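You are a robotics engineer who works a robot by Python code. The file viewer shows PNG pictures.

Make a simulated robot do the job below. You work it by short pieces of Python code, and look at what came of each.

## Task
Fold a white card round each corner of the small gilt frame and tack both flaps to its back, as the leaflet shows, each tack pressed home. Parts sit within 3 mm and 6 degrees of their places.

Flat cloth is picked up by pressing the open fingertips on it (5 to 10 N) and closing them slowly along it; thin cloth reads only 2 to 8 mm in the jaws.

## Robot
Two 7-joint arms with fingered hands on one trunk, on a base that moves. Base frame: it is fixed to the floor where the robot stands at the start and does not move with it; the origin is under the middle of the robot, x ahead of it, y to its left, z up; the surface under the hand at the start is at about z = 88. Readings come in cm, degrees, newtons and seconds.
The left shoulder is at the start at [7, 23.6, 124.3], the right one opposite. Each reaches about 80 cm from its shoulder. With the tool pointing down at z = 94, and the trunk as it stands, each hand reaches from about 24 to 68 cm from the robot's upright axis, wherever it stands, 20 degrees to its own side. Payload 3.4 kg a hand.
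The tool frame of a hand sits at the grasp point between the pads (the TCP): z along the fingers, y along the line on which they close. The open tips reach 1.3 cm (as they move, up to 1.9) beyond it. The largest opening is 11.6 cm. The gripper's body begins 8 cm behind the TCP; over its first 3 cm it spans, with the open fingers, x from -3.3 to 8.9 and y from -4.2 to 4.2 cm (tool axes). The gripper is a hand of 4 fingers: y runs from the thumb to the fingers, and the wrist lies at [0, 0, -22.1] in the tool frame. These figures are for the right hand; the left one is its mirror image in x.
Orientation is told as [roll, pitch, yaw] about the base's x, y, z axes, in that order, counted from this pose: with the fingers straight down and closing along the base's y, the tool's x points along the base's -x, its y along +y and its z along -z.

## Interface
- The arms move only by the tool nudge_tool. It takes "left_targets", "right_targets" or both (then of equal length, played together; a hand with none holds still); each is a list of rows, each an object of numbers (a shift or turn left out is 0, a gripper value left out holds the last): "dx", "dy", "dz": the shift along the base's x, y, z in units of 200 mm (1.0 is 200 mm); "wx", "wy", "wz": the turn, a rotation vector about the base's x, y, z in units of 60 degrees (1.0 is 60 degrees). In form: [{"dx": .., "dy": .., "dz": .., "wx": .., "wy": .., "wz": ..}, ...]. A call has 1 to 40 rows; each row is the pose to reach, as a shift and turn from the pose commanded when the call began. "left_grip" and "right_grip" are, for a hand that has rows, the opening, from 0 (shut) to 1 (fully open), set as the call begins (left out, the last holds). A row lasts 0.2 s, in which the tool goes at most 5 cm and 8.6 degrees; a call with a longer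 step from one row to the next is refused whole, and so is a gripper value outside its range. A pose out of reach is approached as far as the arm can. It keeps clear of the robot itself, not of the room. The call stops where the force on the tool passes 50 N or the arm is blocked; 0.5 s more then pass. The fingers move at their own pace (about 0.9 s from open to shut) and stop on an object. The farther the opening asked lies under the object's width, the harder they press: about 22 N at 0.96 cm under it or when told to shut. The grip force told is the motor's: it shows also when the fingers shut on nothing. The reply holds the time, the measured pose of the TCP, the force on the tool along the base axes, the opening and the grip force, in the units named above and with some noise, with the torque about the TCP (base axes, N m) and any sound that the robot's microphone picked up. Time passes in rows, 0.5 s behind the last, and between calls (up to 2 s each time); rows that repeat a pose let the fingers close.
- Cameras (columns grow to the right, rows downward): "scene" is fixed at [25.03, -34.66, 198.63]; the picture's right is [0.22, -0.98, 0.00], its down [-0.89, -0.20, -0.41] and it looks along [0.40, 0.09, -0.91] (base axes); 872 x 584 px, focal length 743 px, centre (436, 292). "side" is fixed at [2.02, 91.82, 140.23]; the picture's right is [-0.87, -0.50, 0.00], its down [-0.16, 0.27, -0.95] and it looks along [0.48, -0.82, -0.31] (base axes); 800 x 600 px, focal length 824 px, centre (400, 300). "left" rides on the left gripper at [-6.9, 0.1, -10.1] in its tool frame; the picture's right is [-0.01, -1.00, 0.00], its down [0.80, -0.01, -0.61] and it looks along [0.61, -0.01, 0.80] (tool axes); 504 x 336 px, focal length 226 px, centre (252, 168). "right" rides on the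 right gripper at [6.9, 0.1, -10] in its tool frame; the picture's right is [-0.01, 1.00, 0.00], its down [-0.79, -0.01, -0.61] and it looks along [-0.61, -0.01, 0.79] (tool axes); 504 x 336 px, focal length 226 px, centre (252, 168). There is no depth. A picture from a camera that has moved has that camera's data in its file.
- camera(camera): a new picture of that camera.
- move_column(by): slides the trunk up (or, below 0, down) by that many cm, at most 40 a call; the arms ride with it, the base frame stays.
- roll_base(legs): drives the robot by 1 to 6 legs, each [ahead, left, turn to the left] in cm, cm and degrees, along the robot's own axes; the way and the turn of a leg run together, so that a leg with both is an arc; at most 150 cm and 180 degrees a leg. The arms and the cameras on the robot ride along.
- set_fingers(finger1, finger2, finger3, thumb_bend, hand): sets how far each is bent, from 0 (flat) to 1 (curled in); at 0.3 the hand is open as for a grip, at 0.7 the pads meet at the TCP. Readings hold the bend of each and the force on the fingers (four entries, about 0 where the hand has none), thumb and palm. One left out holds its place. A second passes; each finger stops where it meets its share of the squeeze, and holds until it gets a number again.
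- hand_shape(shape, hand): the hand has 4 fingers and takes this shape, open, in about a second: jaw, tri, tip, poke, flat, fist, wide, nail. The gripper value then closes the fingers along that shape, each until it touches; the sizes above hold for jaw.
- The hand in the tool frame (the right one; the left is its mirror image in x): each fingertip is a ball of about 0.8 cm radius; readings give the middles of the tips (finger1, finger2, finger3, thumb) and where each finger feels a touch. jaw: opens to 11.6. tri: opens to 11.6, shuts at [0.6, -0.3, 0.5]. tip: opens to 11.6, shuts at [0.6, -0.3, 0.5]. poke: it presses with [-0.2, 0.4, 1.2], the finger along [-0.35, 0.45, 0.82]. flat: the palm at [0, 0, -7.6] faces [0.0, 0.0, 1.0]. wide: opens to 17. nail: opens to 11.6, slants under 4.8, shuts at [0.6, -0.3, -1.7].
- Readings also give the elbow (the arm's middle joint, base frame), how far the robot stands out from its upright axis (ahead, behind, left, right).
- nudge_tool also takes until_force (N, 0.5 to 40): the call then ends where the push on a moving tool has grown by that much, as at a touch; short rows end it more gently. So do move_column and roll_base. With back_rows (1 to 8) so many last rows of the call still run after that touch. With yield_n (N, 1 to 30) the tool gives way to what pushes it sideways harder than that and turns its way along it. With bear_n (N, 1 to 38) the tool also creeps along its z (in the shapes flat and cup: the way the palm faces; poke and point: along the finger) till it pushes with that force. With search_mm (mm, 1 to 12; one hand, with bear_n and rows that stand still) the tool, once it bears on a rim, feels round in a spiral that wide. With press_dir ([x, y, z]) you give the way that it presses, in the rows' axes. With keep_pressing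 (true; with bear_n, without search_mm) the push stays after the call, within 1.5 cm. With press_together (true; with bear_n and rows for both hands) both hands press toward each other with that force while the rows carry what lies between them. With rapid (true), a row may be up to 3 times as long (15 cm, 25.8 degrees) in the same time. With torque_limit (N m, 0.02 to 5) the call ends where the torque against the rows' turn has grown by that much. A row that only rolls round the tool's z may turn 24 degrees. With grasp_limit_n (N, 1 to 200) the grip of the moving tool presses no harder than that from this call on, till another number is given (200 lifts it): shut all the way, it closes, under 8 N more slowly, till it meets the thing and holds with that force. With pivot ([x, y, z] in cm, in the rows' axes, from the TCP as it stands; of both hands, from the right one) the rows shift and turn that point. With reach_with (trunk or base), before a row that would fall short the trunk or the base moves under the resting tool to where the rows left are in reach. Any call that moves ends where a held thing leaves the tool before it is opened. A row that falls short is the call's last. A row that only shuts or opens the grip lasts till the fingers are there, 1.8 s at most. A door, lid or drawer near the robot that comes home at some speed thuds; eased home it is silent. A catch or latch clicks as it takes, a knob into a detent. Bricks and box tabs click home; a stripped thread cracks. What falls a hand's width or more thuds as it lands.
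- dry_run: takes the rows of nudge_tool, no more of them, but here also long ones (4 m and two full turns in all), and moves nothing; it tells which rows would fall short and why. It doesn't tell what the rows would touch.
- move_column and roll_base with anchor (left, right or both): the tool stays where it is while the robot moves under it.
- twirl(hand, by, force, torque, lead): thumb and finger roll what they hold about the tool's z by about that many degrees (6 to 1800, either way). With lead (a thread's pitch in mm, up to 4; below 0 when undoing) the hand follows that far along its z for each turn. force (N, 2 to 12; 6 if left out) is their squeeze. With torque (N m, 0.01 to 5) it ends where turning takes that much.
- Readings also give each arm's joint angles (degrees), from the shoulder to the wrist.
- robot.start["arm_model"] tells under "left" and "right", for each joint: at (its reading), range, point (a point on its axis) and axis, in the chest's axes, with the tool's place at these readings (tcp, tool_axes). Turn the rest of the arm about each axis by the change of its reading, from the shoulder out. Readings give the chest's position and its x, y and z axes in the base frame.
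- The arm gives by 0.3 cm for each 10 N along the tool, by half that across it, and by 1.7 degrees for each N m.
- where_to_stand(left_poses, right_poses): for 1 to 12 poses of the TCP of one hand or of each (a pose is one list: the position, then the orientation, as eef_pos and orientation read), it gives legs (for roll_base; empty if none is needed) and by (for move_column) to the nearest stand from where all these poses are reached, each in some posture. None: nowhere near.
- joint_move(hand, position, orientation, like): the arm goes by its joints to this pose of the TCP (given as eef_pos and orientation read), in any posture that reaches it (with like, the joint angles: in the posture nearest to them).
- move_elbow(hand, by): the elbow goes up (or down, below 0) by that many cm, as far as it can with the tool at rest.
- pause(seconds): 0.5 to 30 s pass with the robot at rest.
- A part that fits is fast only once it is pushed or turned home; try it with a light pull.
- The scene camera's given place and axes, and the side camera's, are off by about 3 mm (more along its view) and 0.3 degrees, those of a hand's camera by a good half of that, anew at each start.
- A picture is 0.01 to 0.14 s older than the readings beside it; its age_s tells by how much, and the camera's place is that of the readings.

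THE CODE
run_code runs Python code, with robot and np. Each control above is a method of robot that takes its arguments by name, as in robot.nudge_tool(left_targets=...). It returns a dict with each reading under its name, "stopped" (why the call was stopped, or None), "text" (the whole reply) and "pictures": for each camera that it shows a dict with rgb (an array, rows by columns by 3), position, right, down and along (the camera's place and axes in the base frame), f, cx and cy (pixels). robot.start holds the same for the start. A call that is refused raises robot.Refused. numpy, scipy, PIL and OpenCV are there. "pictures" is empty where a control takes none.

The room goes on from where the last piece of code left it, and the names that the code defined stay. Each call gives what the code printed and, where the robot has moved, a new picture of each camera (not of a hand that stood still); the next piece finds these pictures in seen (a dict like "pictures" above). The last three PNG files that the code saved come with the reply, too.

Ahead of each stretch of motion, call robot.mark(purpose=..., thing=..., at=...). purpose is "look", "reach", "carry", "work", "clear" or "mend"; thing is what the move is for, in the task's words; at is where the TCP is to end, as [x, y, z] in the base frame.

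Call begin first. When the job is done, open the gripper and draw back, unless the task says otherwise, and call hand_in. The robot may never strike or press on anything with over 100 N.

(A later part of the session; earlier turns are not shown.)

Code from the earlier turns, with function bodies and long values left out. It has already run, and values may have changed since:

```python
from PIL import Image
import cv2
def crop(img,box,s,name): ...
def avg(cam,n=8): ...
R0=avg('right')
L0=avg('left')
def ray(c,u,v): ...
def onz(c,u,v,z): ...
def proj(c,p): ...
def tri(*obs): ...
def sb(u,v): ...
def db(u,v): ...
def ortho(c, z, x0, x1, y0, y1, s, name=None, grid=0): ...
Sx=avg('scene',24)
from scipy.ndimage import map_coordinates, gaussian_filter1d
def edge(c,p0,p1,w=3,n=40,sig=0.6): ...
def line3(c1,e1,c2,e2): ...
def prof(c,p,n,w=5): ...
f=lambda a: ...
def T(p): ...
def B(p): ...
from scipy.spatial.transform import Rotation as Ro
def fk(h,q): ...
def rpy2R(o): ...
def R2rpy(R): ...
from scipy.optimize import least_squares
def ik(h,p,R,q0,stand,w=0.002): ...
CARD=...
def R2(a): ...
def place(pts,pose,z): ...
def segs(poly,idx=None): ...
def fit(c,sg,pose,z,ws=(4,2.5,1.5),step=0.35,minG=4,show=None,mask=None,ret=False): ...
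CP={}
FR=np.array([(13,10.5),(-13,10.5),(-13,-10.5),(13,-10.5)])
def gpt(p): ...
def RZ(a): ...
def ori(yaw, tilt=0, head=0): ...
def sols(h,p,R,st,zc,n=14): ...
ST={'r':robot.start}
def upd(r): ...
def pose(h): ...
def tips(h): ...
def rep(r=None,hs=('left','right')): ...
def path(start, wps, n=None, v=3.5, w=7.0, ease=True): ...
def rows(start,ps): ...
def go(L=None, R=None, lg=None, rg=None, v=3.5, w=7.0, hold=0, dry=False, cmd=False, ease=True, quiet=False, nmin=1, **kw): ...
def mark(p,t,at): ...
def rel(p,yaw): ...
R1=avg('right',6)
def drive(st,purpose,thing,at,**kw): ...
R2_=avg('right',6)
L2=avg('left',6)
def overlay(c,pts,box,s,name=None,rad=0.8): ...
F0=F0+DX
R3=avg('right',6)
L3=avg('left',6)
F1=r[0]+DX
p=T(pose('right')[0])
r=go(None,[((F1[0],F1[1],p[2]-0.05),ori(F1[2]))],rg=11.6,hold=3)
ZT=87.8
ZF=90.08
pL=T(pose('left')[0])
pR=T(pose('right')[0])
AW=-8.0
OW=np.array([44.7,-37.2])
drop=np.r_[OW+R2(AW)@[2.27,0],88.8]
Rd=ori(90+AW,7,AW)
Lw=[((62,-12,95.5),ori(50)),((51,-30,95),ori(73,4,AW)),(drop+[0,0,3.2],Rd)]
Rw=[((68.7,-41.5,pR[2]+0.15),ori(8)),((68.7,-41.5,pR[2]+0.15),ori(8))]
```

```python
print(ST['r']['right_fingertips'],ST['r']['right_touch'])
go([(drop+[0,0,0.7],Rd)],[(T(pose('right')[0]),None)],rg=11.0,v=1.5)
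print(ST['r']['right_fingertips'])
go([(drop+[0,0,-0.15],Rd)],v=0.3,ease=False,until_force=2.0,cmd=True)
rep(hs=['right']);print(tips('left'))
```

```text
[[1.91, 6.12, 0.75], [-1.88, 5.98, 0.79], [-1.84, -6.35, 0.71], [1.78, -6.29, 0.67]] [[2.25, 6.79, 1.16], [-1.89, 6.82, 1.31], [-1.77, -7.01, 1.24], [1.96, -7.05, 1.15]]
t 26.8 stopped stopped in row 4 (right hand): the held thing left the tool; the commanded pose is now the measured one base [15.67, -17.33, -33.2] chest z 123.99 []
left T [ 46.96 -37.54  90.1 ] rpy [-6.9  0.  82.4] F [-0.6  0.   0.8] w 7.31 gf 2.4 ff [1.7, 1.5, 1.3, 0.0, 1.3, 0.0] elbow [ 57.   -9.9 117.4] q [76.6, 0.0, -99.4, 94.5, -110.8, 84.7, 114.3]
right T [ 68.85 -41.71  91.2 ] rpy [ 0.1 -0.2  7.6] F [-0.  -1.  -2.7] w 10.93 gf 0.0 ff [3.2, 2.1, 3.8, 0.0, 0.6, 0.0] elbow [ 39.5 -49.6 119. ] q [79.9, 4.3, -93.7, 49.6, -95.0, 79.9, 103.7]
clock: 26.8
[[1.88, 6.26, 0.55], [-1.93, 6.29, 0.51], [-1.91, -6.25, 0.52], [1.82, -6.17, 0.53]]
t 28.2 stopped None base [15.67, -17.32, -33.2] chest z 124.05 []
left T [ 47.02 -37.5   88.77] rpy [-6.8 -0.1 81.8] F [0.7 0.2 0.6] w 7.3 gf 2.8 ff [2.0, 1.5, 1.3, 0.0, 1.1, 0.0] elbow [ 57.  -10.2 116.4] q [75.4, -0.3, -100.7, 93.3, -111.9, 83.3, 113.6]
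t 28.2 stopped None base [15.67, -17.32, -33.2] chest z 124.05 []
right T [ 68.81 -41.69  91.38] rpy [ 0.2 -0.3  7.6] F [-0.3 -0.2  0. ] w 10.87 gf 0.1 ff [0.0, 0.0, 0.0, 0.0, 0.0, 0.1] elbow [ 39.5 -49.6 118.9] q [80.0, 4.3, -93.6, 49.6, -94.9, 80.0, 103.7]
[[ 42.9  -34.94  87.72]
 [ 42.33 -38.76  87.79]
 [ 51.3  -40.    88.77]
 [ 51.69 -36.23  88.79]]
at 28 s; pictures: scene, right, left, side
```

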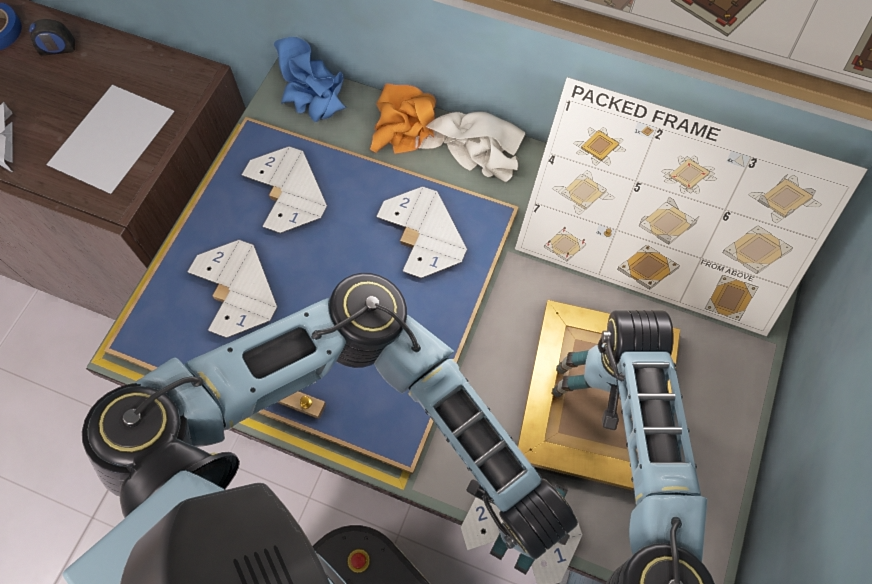

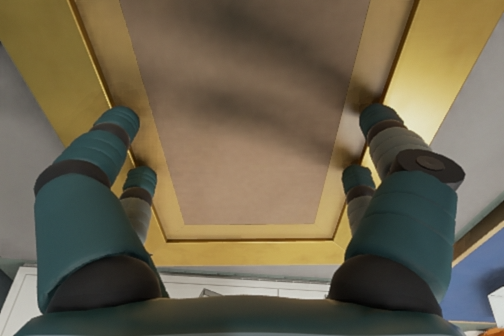

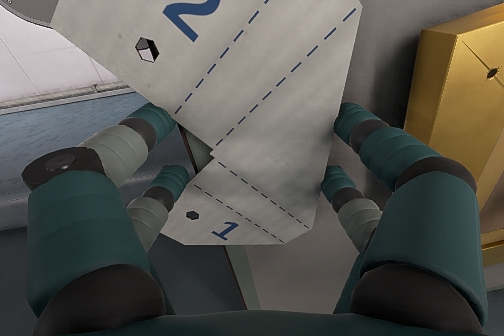

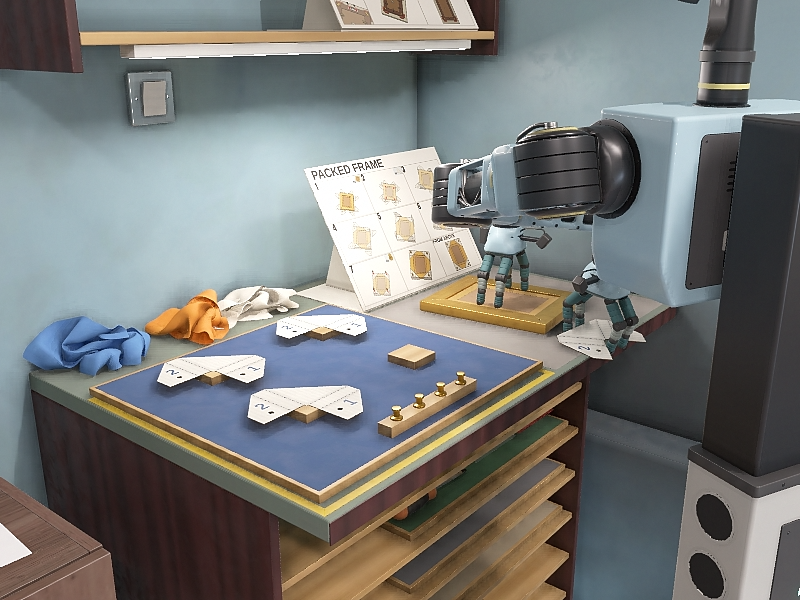

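```python
L4=avg('left',4);crop(L4['rgb'],(120,80,400,330),4,'a.png')
print([T(onz(L4,*q,ZT)) for q in [(175,123),(198,172),(226,250),(250,308)]], T(onz(L4,210,153,88.2)))
```

```text
[array([ 43.59, -35.28,  87.8 ]), array([ 43.83, -38.59,  87.8 ]), array([ 43.8, -47. ,  87.8]), array([ 44.1 , -59.27,  87.8 ])] [ 44.93 -37.17  88.2 ]
at 28 s; pictures: a.png
```

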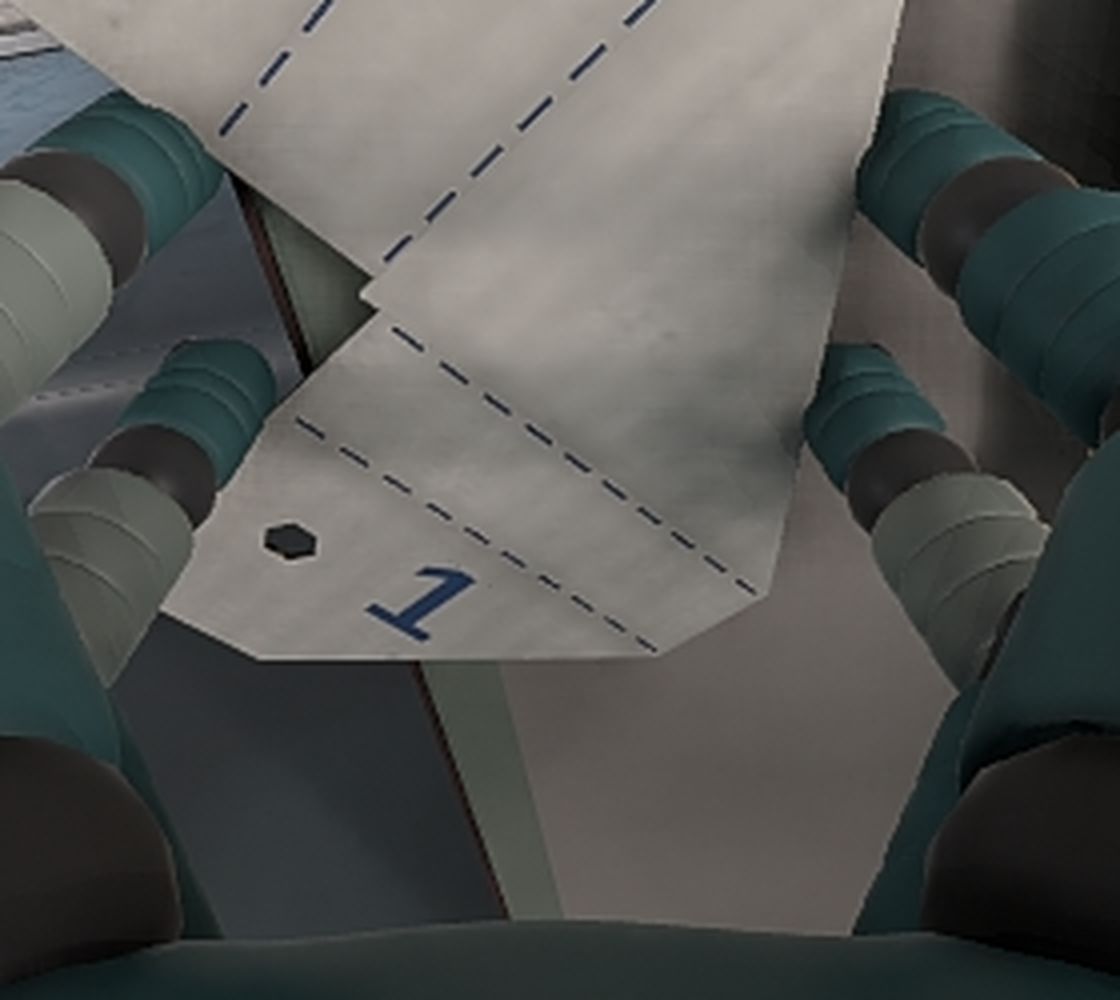

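```python
mark('clear','white card',(44,-29,96))
p=T(pose('left')[0])
go([(p,None)],lg=9.0,hold=1,quiet=True)
go([(p+[-0.3,0,4],None),((44,-29,96),ori(82))],lg=10.5)
```

```text
t 31.4 stopped None base [15.67, -17.33, -33.2] chest z 124.05 []
left T [ 44.05 -28.85  95.79] rpy [ 0.1  0.2 81.8] F [-0.1 -0.  -0.6] w 10.63 gf 0.2 ff [0.1, 0.0, 0.0, 0.0, 0.1, 0.0] elbow [ 60.5  -2.9 118.5] q [79.0, 15.8, -92.9, 119.4, -102.4, 89.9, 120.4]
at 31 s; pictures: scene, left, side
```

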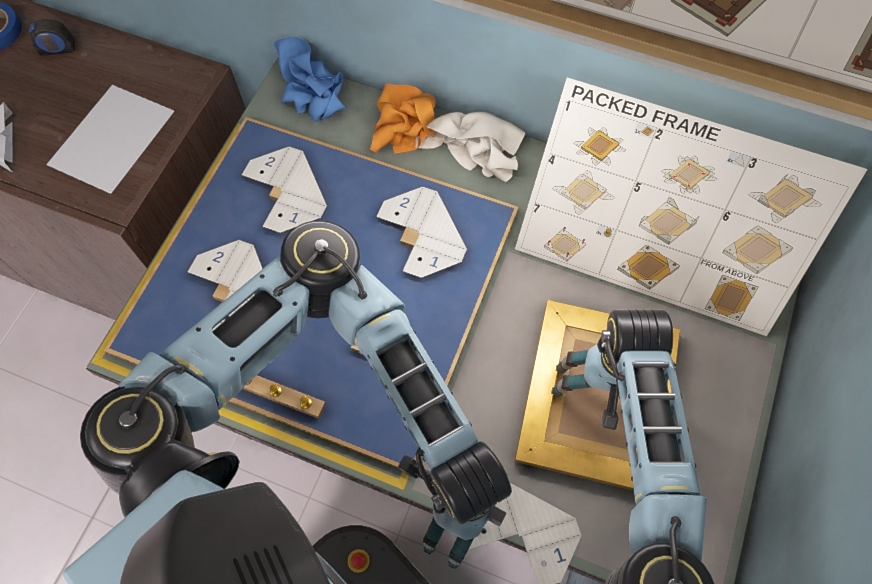

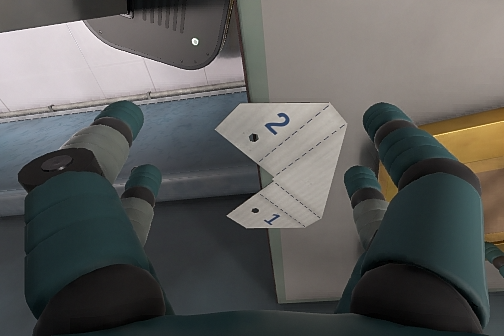

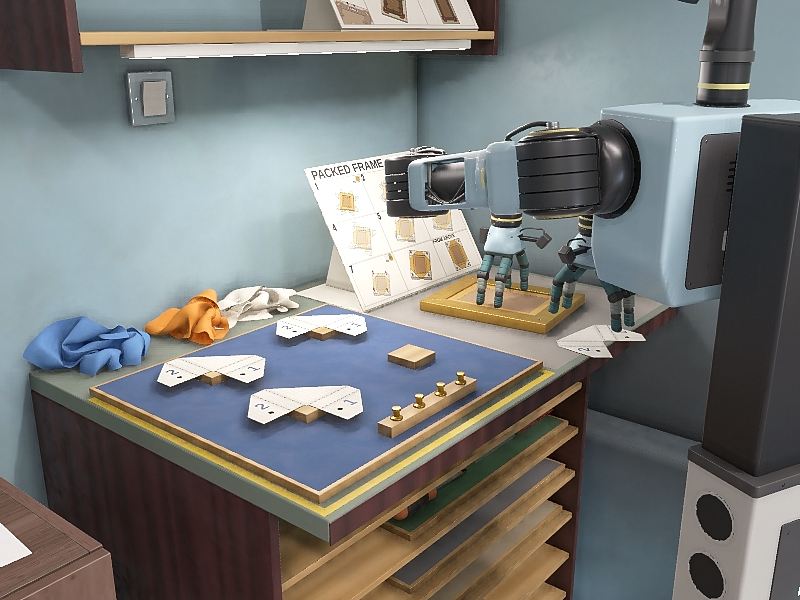

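```python
OFF=B([0.17,0,0.23])
def cor(c): q=dict(c);q['position']=np.array(c['position'])+OFF;return q
def pic(cam,n=5):
    c=avg(cam,n);return cor(c) if cam in('scene','side') else c
def rect(c,ps,z,u0,u1,v0,v1,s):
    us=np.arange(u0,u1,1/s)+.5/s;vs=np.arange(v1,v0,-1/s)-.5/s
    U,V=np.meshgrid(us,vs);P_=place(np.c_[U.ravel(),V.ravel()],np.array(ps),z)
    uv=proj(c,P_).reshape(U.shape+(2,)).astype(np.float32)-.5
    return cv2.remap(c['rgb'],uv[...,0],uv[...,1],cv2.INTER_CUBIC)
Sc=cor(Sx);ZC=90.75
ims=[rect(Sc,fit(Sc,segs(CARD),CP[k],ZC)[0],ZC,-9,10,-9,10,50).astype(float) for k in 'ABD']
I=np.mean(ims,0);g=I.mean(2)
for u,v in [(2.17,-4.32),(-4.55,2.19)]:
    r0,c0=int((10-v)*50),int((u+9)*50);w_=np.clip(180-g[r0-30:r0+30,c0-30:c0+30],0,None);yy,xx=np.mgrid[:60,:60]
    print('hole',((c0-30+(w_*xx).sum()/w_.sum()+.5)/50-9).round(3),(10-(r0-30+(w_*yy).sum()/w_.sum()+.5)/50).round(3))
pr=g[:,int(12.2*50):int(16*50)].mean(1);pr2=g[int(2.5*50):int(6*50),:].mean(0)
for v in (0.05,-2.27): r0=int((10-v)*50);print('crease1',10-(r0-20+np.argmin(pr[r0-20:r0+20])+.5)/50)
for u in (0.05,-2.4): c0=int((u+9)*50);print('crease2',(c0-20+np.argmin(pr2[c0-20:c0+20])+.5)/50-9)
Image.fromarray(I.astype(np.uint8)).save('a.png')
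S5=pic('scene');L5=pic('left');D5=pic('side')
c0=[*OW,AW-45]
print(fit(S5,segs(CARD,[3,4,5,6,7,8,9]),c0,ZT+0.12,ws=(5,3,1.5),show='b.png'))
print(fit(L5,segs(CARD),c0,ZT+0.12,ws=(6,3,1.5),show='c.png'))
print(fit(D5,segs(CARD),c0,ZT+0.12,ws=(3,2,1.5)))
print(fit(S5,segs(FR),[68.7,-41.6,7.6],ZF,ws=(3,1.5,1)),T(pose('right')[0]))
```

```text
hole 2.176 -4.319
hole -4.522 2.182
crease1 0.05000000000000071
crease1 -2.17
crease2 0.02999999999999936
crease2 -2.37
(array([ 44.76, -37.4 , -52.36]), 92, 106, 0.19)
(array([ 45.12, -37.61, -52.35]), 88, 139, 0.22)
(array([ 45.14, -37.7 , -52.53]), 134, 139, 0.11)
(array([ 68.81, -42.02,   7.67]), 209, 264, 0.1) [ 68.86 -41.64  91.4 ]
at 31 s; pictures: a.png, b.png, c.png
```

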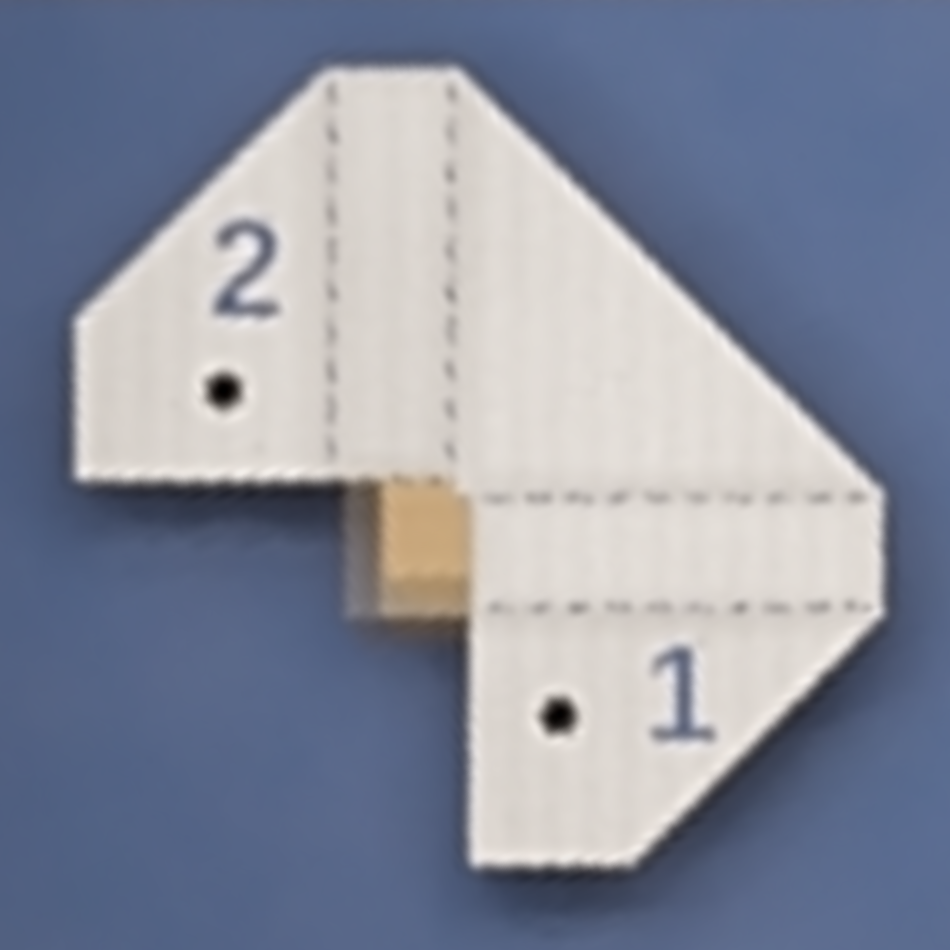

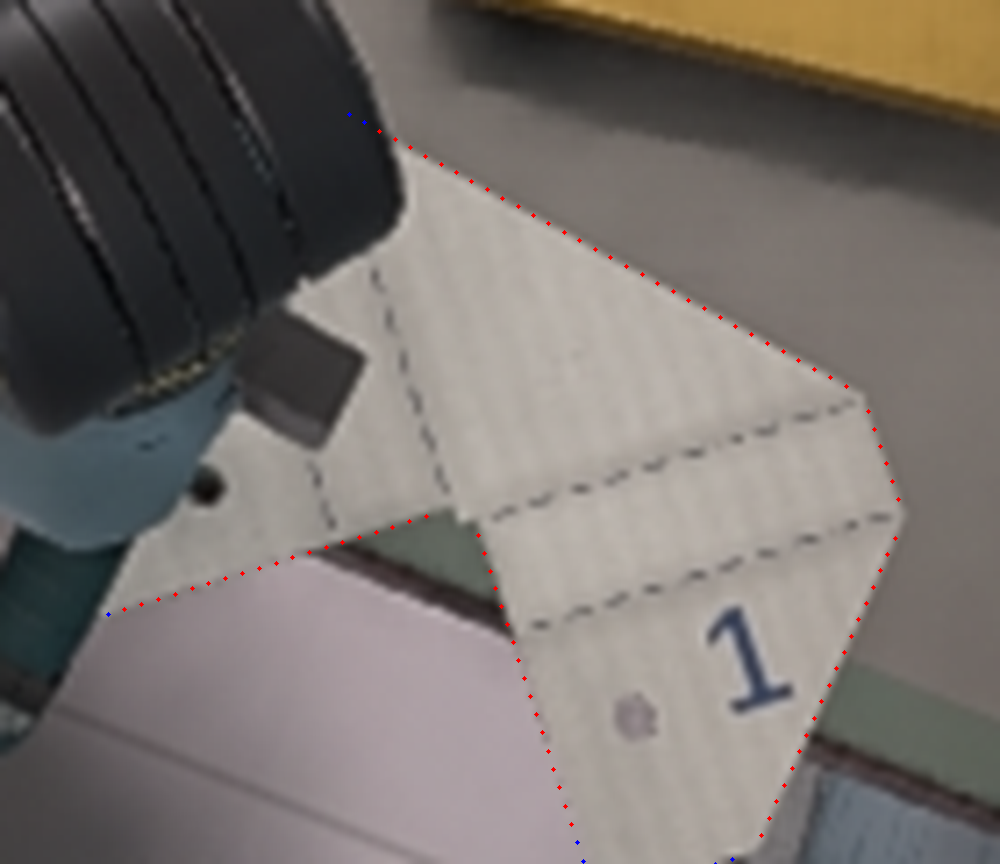

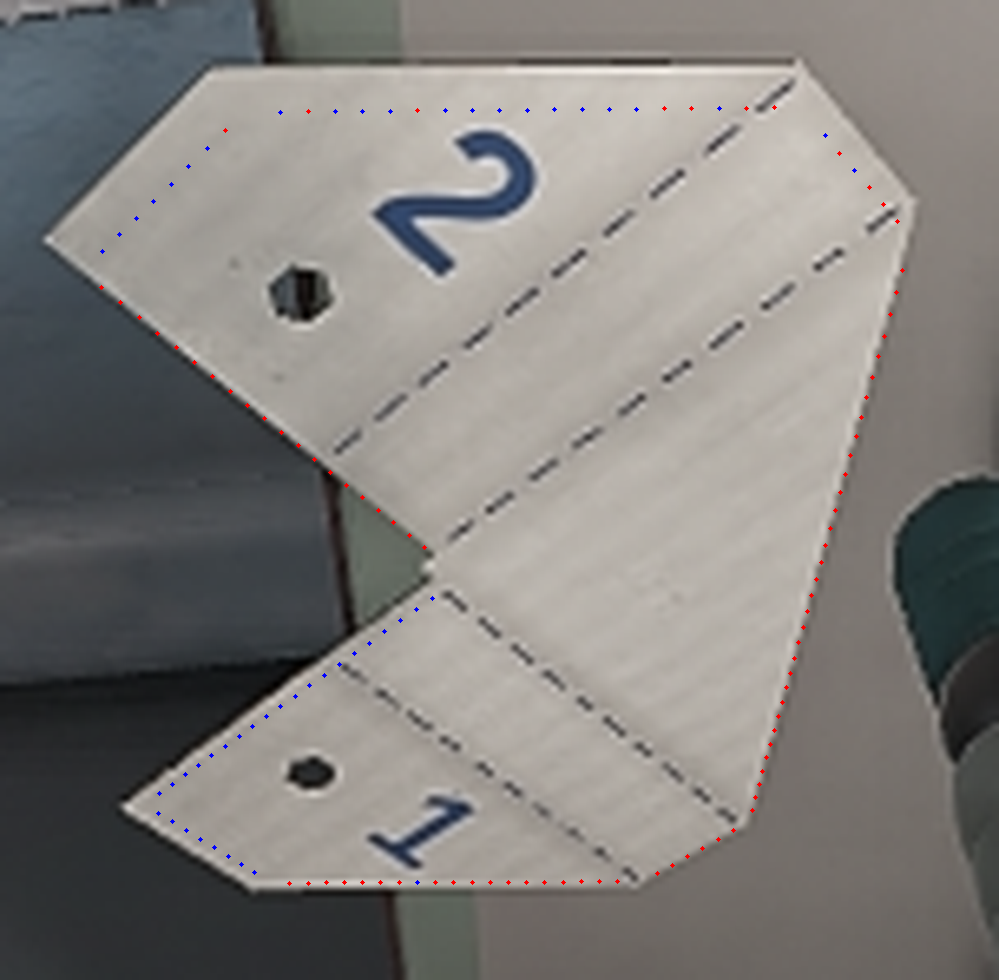

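```python
def proj(c,p):
    q=np.array(p,float)-c['position']; w=q@c['along'];x=(q@c['right'])/w;y=(q@c['down'])/w
    g=1+c.get('k',0)*np.minimum(x*x+y*y,2.5)
    return np.array([c['cx']+c['f']*x*g,c['cy']+c['f']*y*g]).T
def ray(c,u,v):
    a=(u-c['cx'])/c['f'];b=(v-c['cy'])/c['f'];x,y=a,b
    for i in range(20): g=1+c.get('k',0)*(x*x+y*y);x,y=a/g,b/g
    d=np.array(c['along'])+np.array(c['right'])*x+np.array(c['down'])*y
    return np.array(c['position'],float),d/np.linalg.norm(d)
def adj(c,x):
    q=dict(c);A=np.stack([c['right'],c['down'],c['along']],1);q['position']=np.array(c['position'])+A@x[:3]
    A=A@Ro.from_rotvec(np.radians(x[3:6])).as_matrix();q['right'],q['down'],q['along']=A.T;q['f']=c['f']*(1+x[6]);q['k']=x[7];return q
def samples(sg,step=0.35):
    pts=[];nr=[]
    for a,b in sg:
        a=np.array(a,float);b=np.array(b,float);L=np.linalg.norm(b-a)
        if L<1:continue
        t=(b-a)/L
        for s in np.arange(0.35,L-0.3,step): pts.append(a+t*s);nr.append(t)
    return np.array(pts),np.array(nr)
def find(c,pts,nr,pose,z,w,minG=4):
    im=c['rgb'].astype(float)
    uv=proj(c,place(pts,pose,z));t=proj(c,place(pts+0.1*nr,pose,z))-uv;t/=np.linalg.norm(t,axis=1)[:,None];n=np.c_[-t[:,1],t[:,0]]
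    ss=np.arange(-w-1,w+1.01,.1);xy=uv[:,None]+ss[None,:,None]*n[:,None]
    pr=np.stack([map_coordinates(im[...,ch],[xy[...,1]-.5,xy[...,0]-.5],order=1,mode='nearest') for ch in range(3)],-1)
    g=np.linalg.norm(gaussian_filter1d(pr,6,axis=1,order=1,mode='nearest'),axis=2)[:,10:-10]*10
    k=g.argmax(1);ok=(g.max(1)>minG)&(k>0)&(k<g.shape[1]-1)&(uv[:,0]>3)&(uv[:,1]>3)&(uv[:,0]<im.shape[1]-3)&(uv[:,1]<im.shape[0]-3)
    return uv+ss[10:-10][k][:,None]*n,n,ok
def fmask(uv): # rough finger-free zone of a hand camera
    return (uv[:,1]<98)|((uv[:,0]>170)&(uv[:,0]<336)&(uv[:,1]<290))
def bundle(obs,x0,sig=0.12,ws=(10,6,3,2)):
    x=np.r_[x0,np.zeros(4*len(obs))]
    for w in ws:
        D=[]
        for i,(c,sg,ps,z) in enumerate(obs):
            pts,nr=samples(sg);o=x[8+4*i:12+4*i];e,n,ok=find(adj(c,x),pts,nr,np.array(ps)+o[:3],z+o[3],w);ok&=fmask(e);D.append((pts[ok],e[ok],n[ok]))
        def f(x):
            r=[x[:3]/0.2*.5,x[3:6]/0.2*.5,[x[6]/0.1,x[7]/0.2]]
            for i,((c,sg,ps,z),(pts,e,n)) in enumerate(zip(obs,D)):
                o=x[8+4*i:12+4*i];d=((proj(adj(c,x),place(pts,np.array(ps)+o[:3],z+o[3]))-e)*n).sum(1)
                r+=[np.sign(d)*np.sqrt(np.log1p((d/0.6)**2))*0.5,o/[sig,sig,0.3,0.08]*.7]
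            return np.concatenate(r)
        x=least_squares(f,x).x
    for i,((c,sg,ps,z),(pts,e,n)) in enumerate(zip(obs,D)):
        o=x[8+4*i:12+4*i];d=((proj(adj(c,x),place(pts,np.array(ps)+o[:3],z+o[3]))-e)*n).sum(1);print(i,len(d),np.median(np.abs(d)).round(2),o)
    return x[:8]
cD=CP['D']
XL=bundle([(L2,segs(CARD),cD,ZC),(L2,segs(CARD),CP['B'],ZC),(L3,segs(CARD),cD,ZC),(L5,segs(CARD),[44.9,-37.5,-52.4],ZT+.12),(L0,segs(CARD),cD,ZC),(L0,segs(CARD),CP['C'],ZC)],[0,0,0,0,0,0,0.04,-0.03]);print(XL.round(3).tolist())
XR=bundle([(R1,segs(CARD),CP[k],ZC) for k in 'ACD']+[(R0,segs(CARD),CP[k],ZC) for k in 'BD']+[(R2_,segs(FR,[0,2,3]),F0,ZF),(R3,segs(FR,[0,2,3]),F1,ZF)],[0,0,0,0,0,0,0.04,-0.03],ws=(6,4,3,2));print(XR.round(3).tolist())
print(fit(adj(L5,XL),segs(CARD),c0,ZT+0.12,ws=(6,3,1.5),show='c.png'))
```

```text
0 109 0.19 [ 0.05 -0.07  0.   -0.09]
1 20 0.11 [ 0.06 -0.02 -0.09  0.01]
2 85 0.11 [-0.07  0.01 -0.09 -0.05]
3 122 0.11 [-0.03  0.17  0.13  0.16]
4 40 0.09 [-0.04  0.05 -0.01 -0.01]
5 17 0.09 [ 0.01 -0.03  0.04 -0.  ]
[-0.116, 0.295, 0.472, 0.393, 0.414, 0.171, 0.014, 0.006]
0 139 0.1 [-0.01  0.05  0.03  0.03]
1 139 0.1 [ 0.07  0.04  0.04 -0.04]
2 67 0.11 [0.05 0.05 0.1  0.  ]
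3 139 0.1 [-0.06 -0.08 -0.02 -0.03]
4 101 0.1 [ 0.01 -0.06 -0.07 -0.01]
5 150 0.01 [-0.08  0.07 -0.07  0.06]
6 52 0.11 [-0.02  0.01  0.06 -0.01]
[0.017, -0.107, 0.072, 0.034, 0.117, -0.043, 0.007, -0.001]
(array([ 44.93, -37.44, -52.07]), 137, 139, 0.39)
at 31 s; pictures: c.png
```

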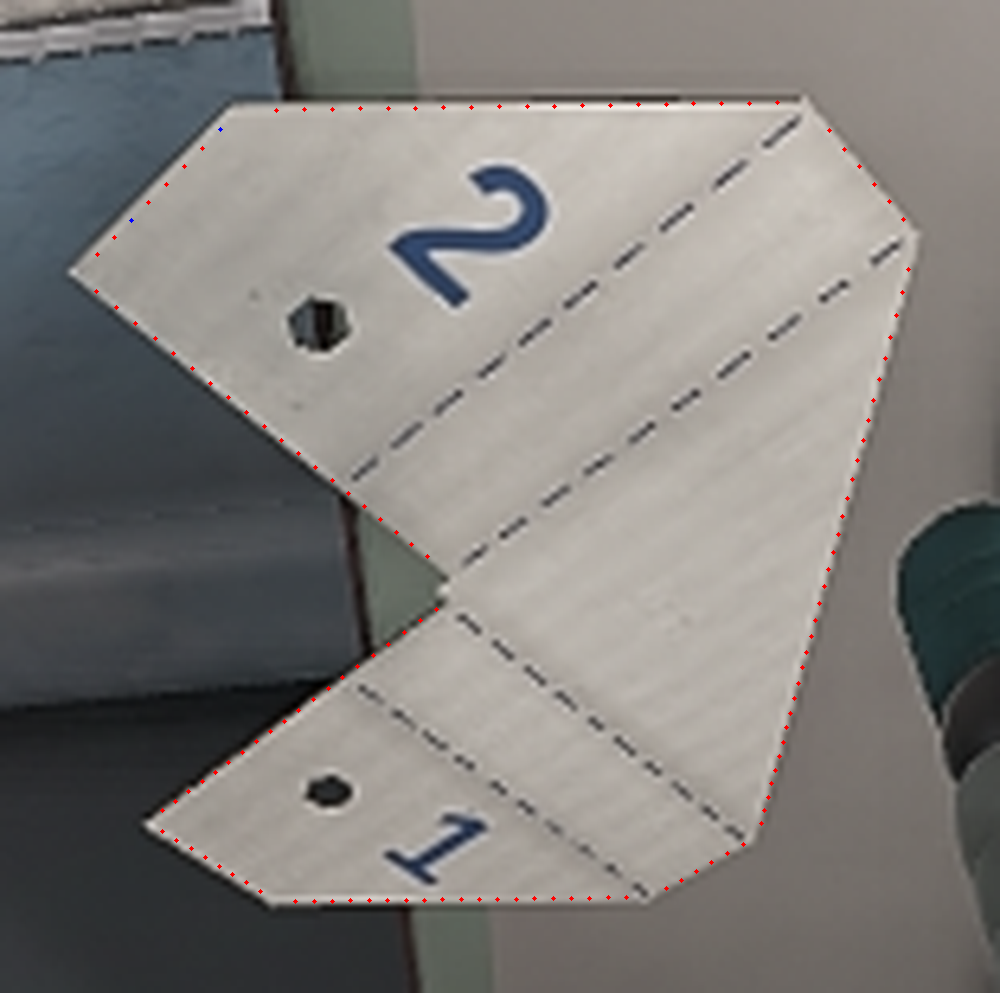

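```python
_b=bundle
def bundle2(obs,x0,sig=0.12,ws=(6,3,2),zs=0.1):
    x=np.r_[x0[:6],np.zeros(4*len(obs))];X=lambda x:np.r_[x[:6],0,0]
    for w in ws:
        D=[]
        for i,(c,sg,ps,z) in enumerate(obs):
            pts,nr=samples(sg);o=x[6+4*i:10+4*i];e,n,ok=find(adj(c,X(x)),pts,nr,np.array(ps)+o[:3],z+o[3],w);ok&=fmask(e);D.append((pts[ok],e[ok],n[ok]))
        def res(x,i):
            c,sg,ps,z=obs[i];pts,e,n=D[i];o=x[6+4*i:10+4*i];return ((proj(adj(c,X(x)),place(pts,np.array(ps)+o[:3],z+o[3]))-e)*n).sum(1),o
        def f(x):
            r=[x[:3]/[0.2,0.2,0.5]*.5,x[3:6]/0.2*.5]
            for i in range(len(obs)):
                d,o=res(x,i);r+=[np.sign(d)*np.sqrt(np.log1p((d/0.6)**2))*0.5,o/[sig,sig,0.3,zs]*.7]
            return np.concatenate(r)
        x=least_squares(f,x).x
    for i in range(len(obs)): d,o=res(x,i);print(i,len(d),np.median(np.abs(d)).round(2),o)
    return X(x)
ZK=88.07
XL=bundle2([(L2,segs(CARD),cD,ZC),(L2,segs(CARD),CP['B'],ZC),(L3,segs(CARD),cD,ZC),(L5,segs(CARD),[44.85,-37.4,-52.4],ZK),(L0,segs(CARD),cD,ZC),(L0,segs(CARD),CP['C'],ZC)],XL);print(XL.round(3).tolist())
XR=bundle2([(R1,segs(CARD),CP[k],ZC) for k in 'ACD']+[(R0,segs(CARD),CP[k],ZC) for k in 'BD']+[(R2_,segs(FR,[0,2,3]),F0,ZF),(R3,segs(FR,[0,2,3]),F1,ZF)],XR);print(XR.round(3).tolist())
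def pic(cam,n=5):
    c=avg(cam,n);return cor(c) if cam in('scene','side') else adj(c,XL if cam=='left' else XR)
K=fit(S5,segs(CARD,[3,4,5,6,7,8,9]),c0,ZK,ws=(5,3,1.5))[0];print(K)
mark('reach','gilt frame',(68.8,-42,91.1))
go(None,[((68.8,-41.9,91.12),ori(7.67))],rg=11.3,hold=2)
Fp=fit(pic('scene'),segs(FR),[68.8,-42,7.6],ZF,ws=(3,1.5,1))[0];print(Fp)
```

```text
0 109 0.19 [ 0.   -0.07 -0.06 -0.07]
1 21 0.18 [ 0.07 -0.07  0.    0.05]
2 86 0.2 [-0.14 -0.03 -0.09 -0.08]
3 122 0.1 [-0.02  0.06  0.02  0.09]
4 41 0.1 [ 0.07  0.    0.02 -0.  ]
5 17 0.1 [ 0.11  0.04  0.02 -0.01]
[-0.114, 0.343, 0.755, 0.405, 0.313, 0.175, 0.0, 0.0]
0 139 0.1 [-0.01  0.03  0.03  0.04]
1 139 0.1 [ 0.08  0.04  0.05 -0.04]
2 66 0.1 [ 0.09  0.04  0.08 -0.03]
3 139 0.2 [-0.07 -0.07 -0.01 -0.02]
4 102 0.1 [-0.01 -0.06 -0.08 -0.01]
5 150 0.0 [-0.1   0.06 -0.09  0.08]
6 52 0.11 [ 0.01  0.04  0.07 -0.01]
[0.021, -0.03, 0.254, 0.18, 0.098, -0.039, 0.0, 0.0]
[ 44.73 -37.38 -52.35]
t 32.1 stopped None base [15.67, -17.32, -33.2] chest z 124.04 []
right T [ 68.79 -41.71  91.19] rpy [ 0.1 -0.3  7.6] F [-0.5  1.   3.7] w 11.18 gf 0.0 ff [0.5, 0.5, 1.7, 0.0, 1.7, 0.1] elbow [ 39.6 -49.9 118.9] q [79.9, 4.3, -93.6, 49.2, -94.9, 79.8, 103.4]
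[ 68.81 -42.01   7.66]
at 32 s; pictures: scene, side
```

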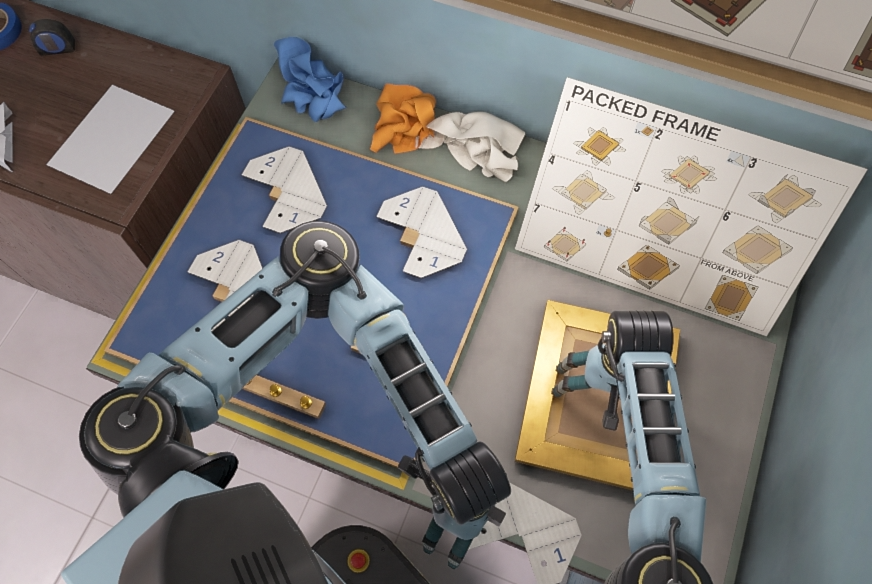

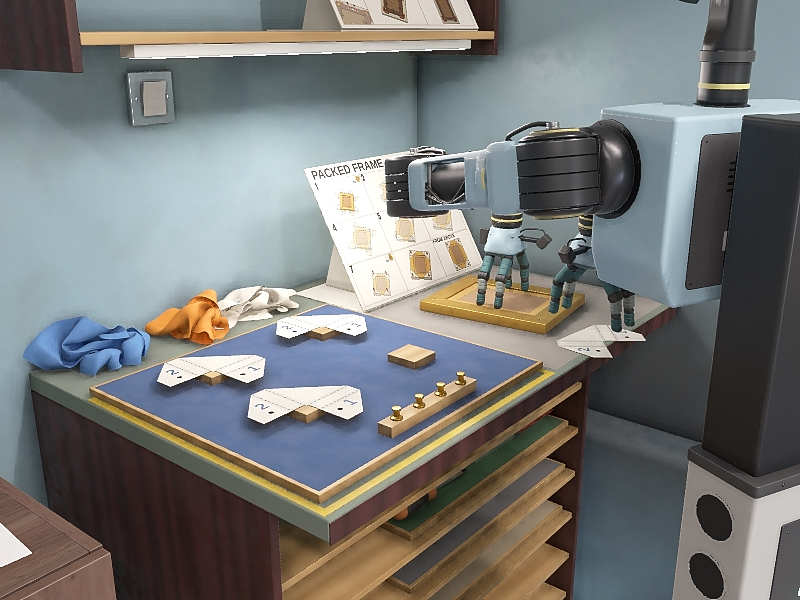

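```python
SEAT=np.array([0.28,0.28])
def frame_target(K,ci,back=0.0):
    # corner index ci of FR; returns frame pose that seats this corner on card pose K
    off={1:90,0:180,3:270,2:0}[ci];yaw=K[2]+off
    c=K[:2]+R2(K[2])@(SEAT+back/2**.5)-R2(yaw)@FR[ci];return np.r_[c,yaw]
def hand_for(Fnow,Fnew,h='right'):
    p,R=pose(h);p=T(p);d=(Fnew[2]-Fnow[2]+180)%360-180
    return np.r_[Fnew[:2]+R2(d)@(p[:2]-Fnow[:2]),p[2]],RZ(d)@R
Ft=frame_target(K,1,1.0);print(Ft)
ph,Rh=hand_for(Fp,Ft);ph[2]+=0.12
mid=hand_for(Fp,np.r_[(Fp[:2]+Ft[:2])/2+[1.0,0],Ft[2]-6]);mid[0][2]+=0.12
mark('carry','gilt frame',ph)
go(None,[(T(pose('right')[0]),None)],rg=11.5,quiet=True)
go(None,[mid,(ph,Rh)],v=1.5,w=5);print(ST['r']['right_torque'])
```

```text
[ 62.82 -37.93  37.65]
t 35.6 stopped None base [15.67, -17.33, -33.2] chest z 124.03 []
right T [ 62.58 -37.81  91.29] rpy [ 0.5 -0.2 37.6] F [ 0.8 -1.3  3.5] w 11.48 gf 0.0 ff [3.3, 0.1, 0.0, 0.0, 0.0, 0.0] elbow [ 37.4 -54.3 119. ] q [80.3, 14.7, -95.8, 76.5, -96.9, 79.6, 90.6]
[0.16, 0.14, -0.01]
at 36 s; pictures: scene, right, side
```

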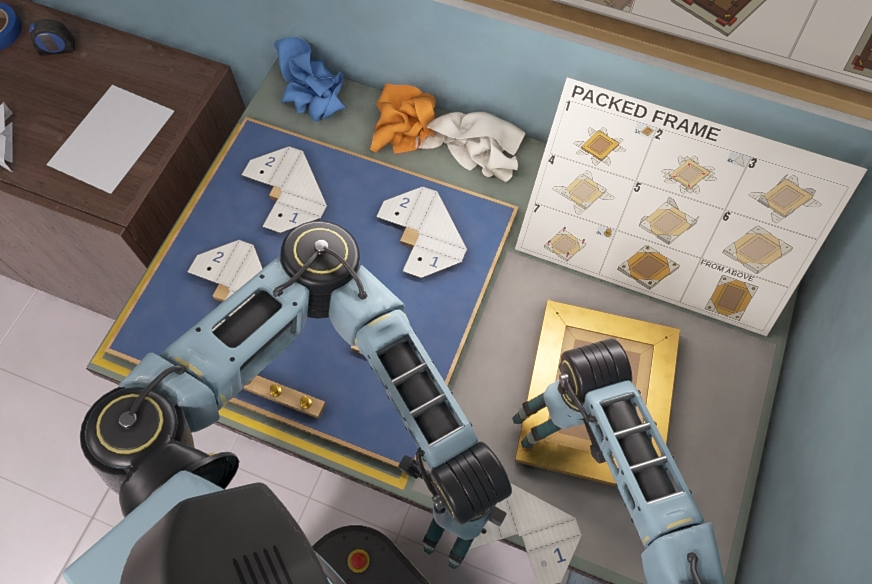

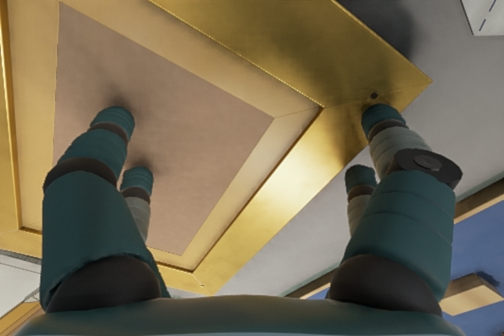

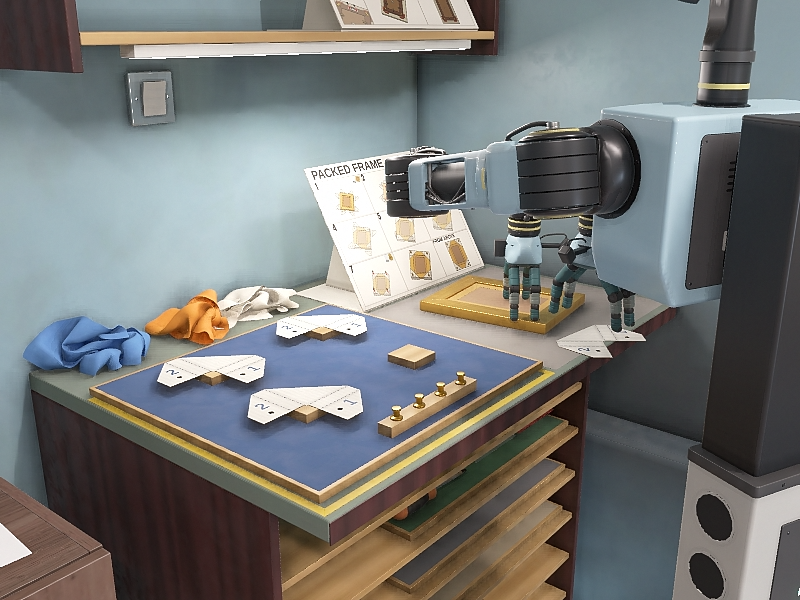

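```python
Fp=fit(pic('scene'),segs(FR),[68.8,-42,7.6],ZF,ws=(3,1.5,1))[0];print(Fp)
p=T(pose('right')[0])
mark('mend','gilt frame',(Fp[0],Fp[1],90.95))
go(None,[(p+[0.3,0,1.2],None),((Fp[0]-0.5,Fp[1]+0.15,92.3),ori(Fp[2]+2)),((Fp[0],Fp[1]+0.15,91.6),ori(Fp[2]))],rg=10.2,v=2.5)
go(None,[((Fp[0],Fp[1]+0.15,90.85),ori(Fp[2]))],v=0.4,ease=False,cmd=True)
go(None,[((Fp[0],Fp[1]+0.15,90.85),ori(Fp[2]))],rg=11.5,hold=1,cmd=True)
print(ST['r']['right_fingertips'],ST['r'].get('right_touch'))
```

```text
[ 68.81 -42.03   7.69]
t 38.2 stopped None base [15.67, -17.33, -33.2] chest z 124.03 []
right T [ 68.89 -41.72  91.51] rpy [-0.5  0.3  8. ] F [ 0.3  0.  -1.2] w 10.29 gf 0.1 ff [0.0, 0.0, 0.1, 0.0, 0.0, 0.0] elbow [ 39.7 -49.4 118.9] q [80.0, 3.4, -93.6, 48.2, -95.3, 80.7, 102.9]
t 39.1 stopped None base [15.67, -17.33, -33.2] chest z 124.06 []
right T [ 68.89 -41.71  91.  ] rpy [-0.4  0.3  8.1] F [-0.4 -1.2  6.5] w 10.27 gf 0.1 ff [3.3, 1.3, 1.1, 0.0, 0.6, 0.1] elbow [ 39.8 -48.9 118.8] q [79.5, 2.8, -93.6, 46.7, -95.3, 80.1, 102.0]
t 40.8 stopped None base [15.67, -17.33, -33.2] chest z 124.05 []
right T [ 68.87 -41.76  91.28] rpy [-0.1  0.2  8.2] F [-0.4 -0.9  5.1] w 11.45 gf 0.0 ff [7.1, 7.0, 5.7, 0.0, 7.5, 0.0] elbow [ 39.9 -48.8 118.8] q [79.6, 2.9, -93.4, 46.8, -95.0, 80.2, 101.9]
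[[1.87, 6.19, 0.63], [-1.94, 6.26, 0.73], [-1.87, -6.22, 0.58], [1.84, -6.16, 0.64]] [[1.56, 6.78, 1.16], [-2.01, 6.75, 1.06], [-1.57, -6.76, 0.98], [2.02, -6.8, 0.95]]
at 41 s; pictures: scene, right, side
```

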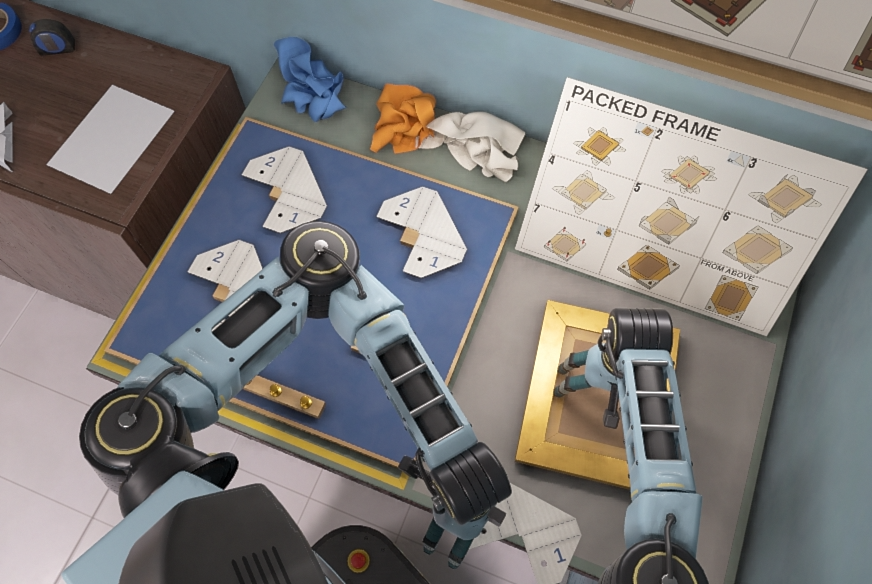

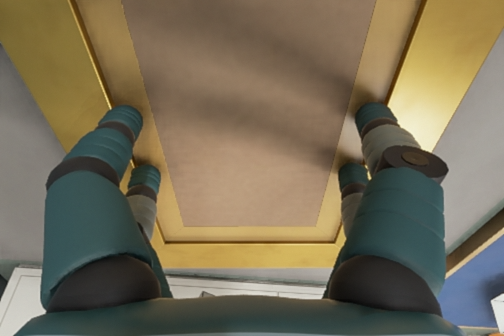

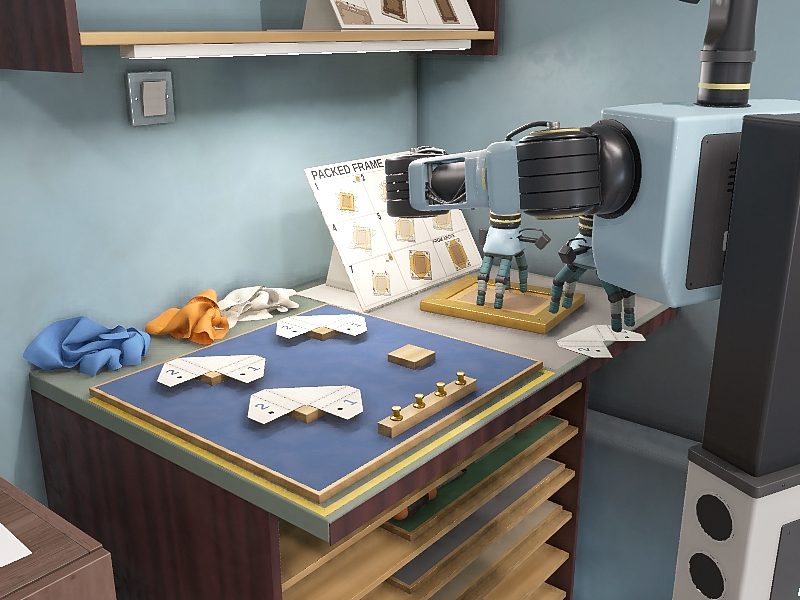

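```python
ph,Rh=hand_for(Fp,Ft)
mid=hand_for(Fp,np.r_[(Fp[:2]+Ft[:2])/2+[1.0,0],Ft[2]-10])
mark('carry','gilt frame',ph)
go(None,[mid],v=1.5,w=5,bear_n=4);print(ST['r']['right_torque'])
S6=pic('scene');r=fit(S6,segs(FR),np.r_[(Fp[:2]+Ft[:2])/2+[1.0,0],Ft[2]-10],ZF,ws=(6,3,1.5,1));print(r,mid[0])
```

```text
t 42.6 stopped None base [15.67, -17.33, -33.2] chest z 124.06 []
right T [ 66.9  -39.67  91.19] rpy [-0.2  0.  26.9] F [ 2.4 -0.7  1.9] w 11.46 gf 0.1 ff [13.1, 17.9, 8.2, 0.1, 17.9, 0.1] elbow [ 38.8 -51.2 119. ] q [80.0, 7.6, -94.5, 59.6, -96.1, 79.8, 91.4]
[0.16, 0.05, -0.36]
(array([ 66.97, -40.13,  24.16]), 204, 264, 0.1) [ 66.79 -39.71  91.28]
at 43 s; pictures: scene, right, side
```

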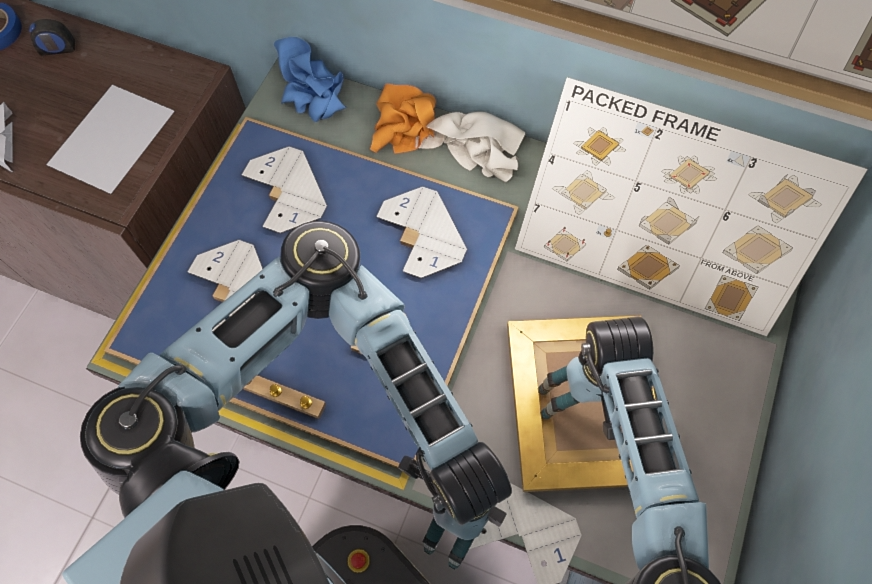

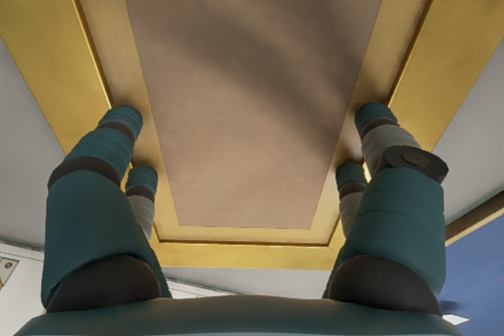

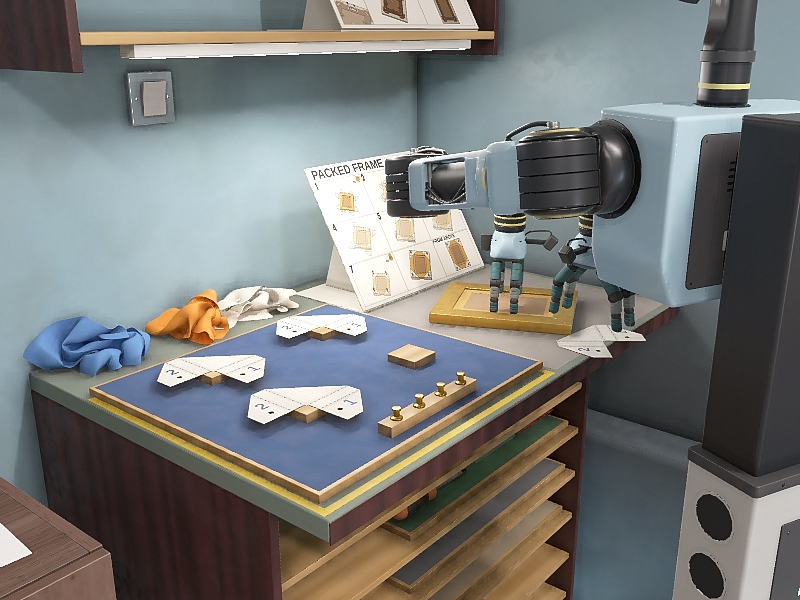

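```python
Fp=r[0];ph,Rh=hand_for(Fp,Ft+[0,0,0.3])
mid=hand_for(Fp,np.r_[Ft[:2]+[1.8,-0.5],Ft[2]])
go(None,[mid,(ph,Rh)],v=1.2,w=4,bear_n=2);print(ST['r']['right_torque'])
def look_seat(Fg,Kg,show=True):
    S=pic('scene');L=pic('left')
    Fs=fit(S,segs(FR),Fg,ZF,ws=(5,3,1.5,1));print('frame',Fs)
    Ks=fit(S,segs(CARD,[3,5,6,7,8]),Kg,ZK,ws=(4,2,1.5));print('card scene',Ks)
    Kl=fit(L,segs(CARD,[0,1,2,3,5,6]),Kg,ZK+.08,ws=(8,4,2),show='a.png');print('card left',Kl)
    return S,L,Fs[0],Ks[0],Kl[0]
S7,L7,Fp,Ks,Kl=look_seat(Ft,K)
```

```text
t 44.8 stopped None base [15.67, -17.32, -33.2] chest z 124.05 [('heard', 'thud, thud')]
right T [ 62.68 -37.42  91.26] rpy [-0.1  0.3 41.8] F [ 2.7 -0.1  1.3] w 11.2 gf 0.1 ff [22.6, 16.5, 11.6, 0.0, 27.2, 0.0] elbow [ 37.5 -53.2 119.3] q [80.4, 14.0, -96.0, 76.6, -97.5, 80.0, 87.5]
[0.15, 0.34, -0.12]
frame (array([ 62.76, -37.78,  39.3 ]), 203, 264, 0.11)
card scene (array([ 44.79, -37.49, -53.08]), 12, 73, 0.3)
card left (array([ 43.92, -37.09, -55.3 ]), 16, 81, 0.48)
at 45 s; pictures: scene, right, side, a.png
```

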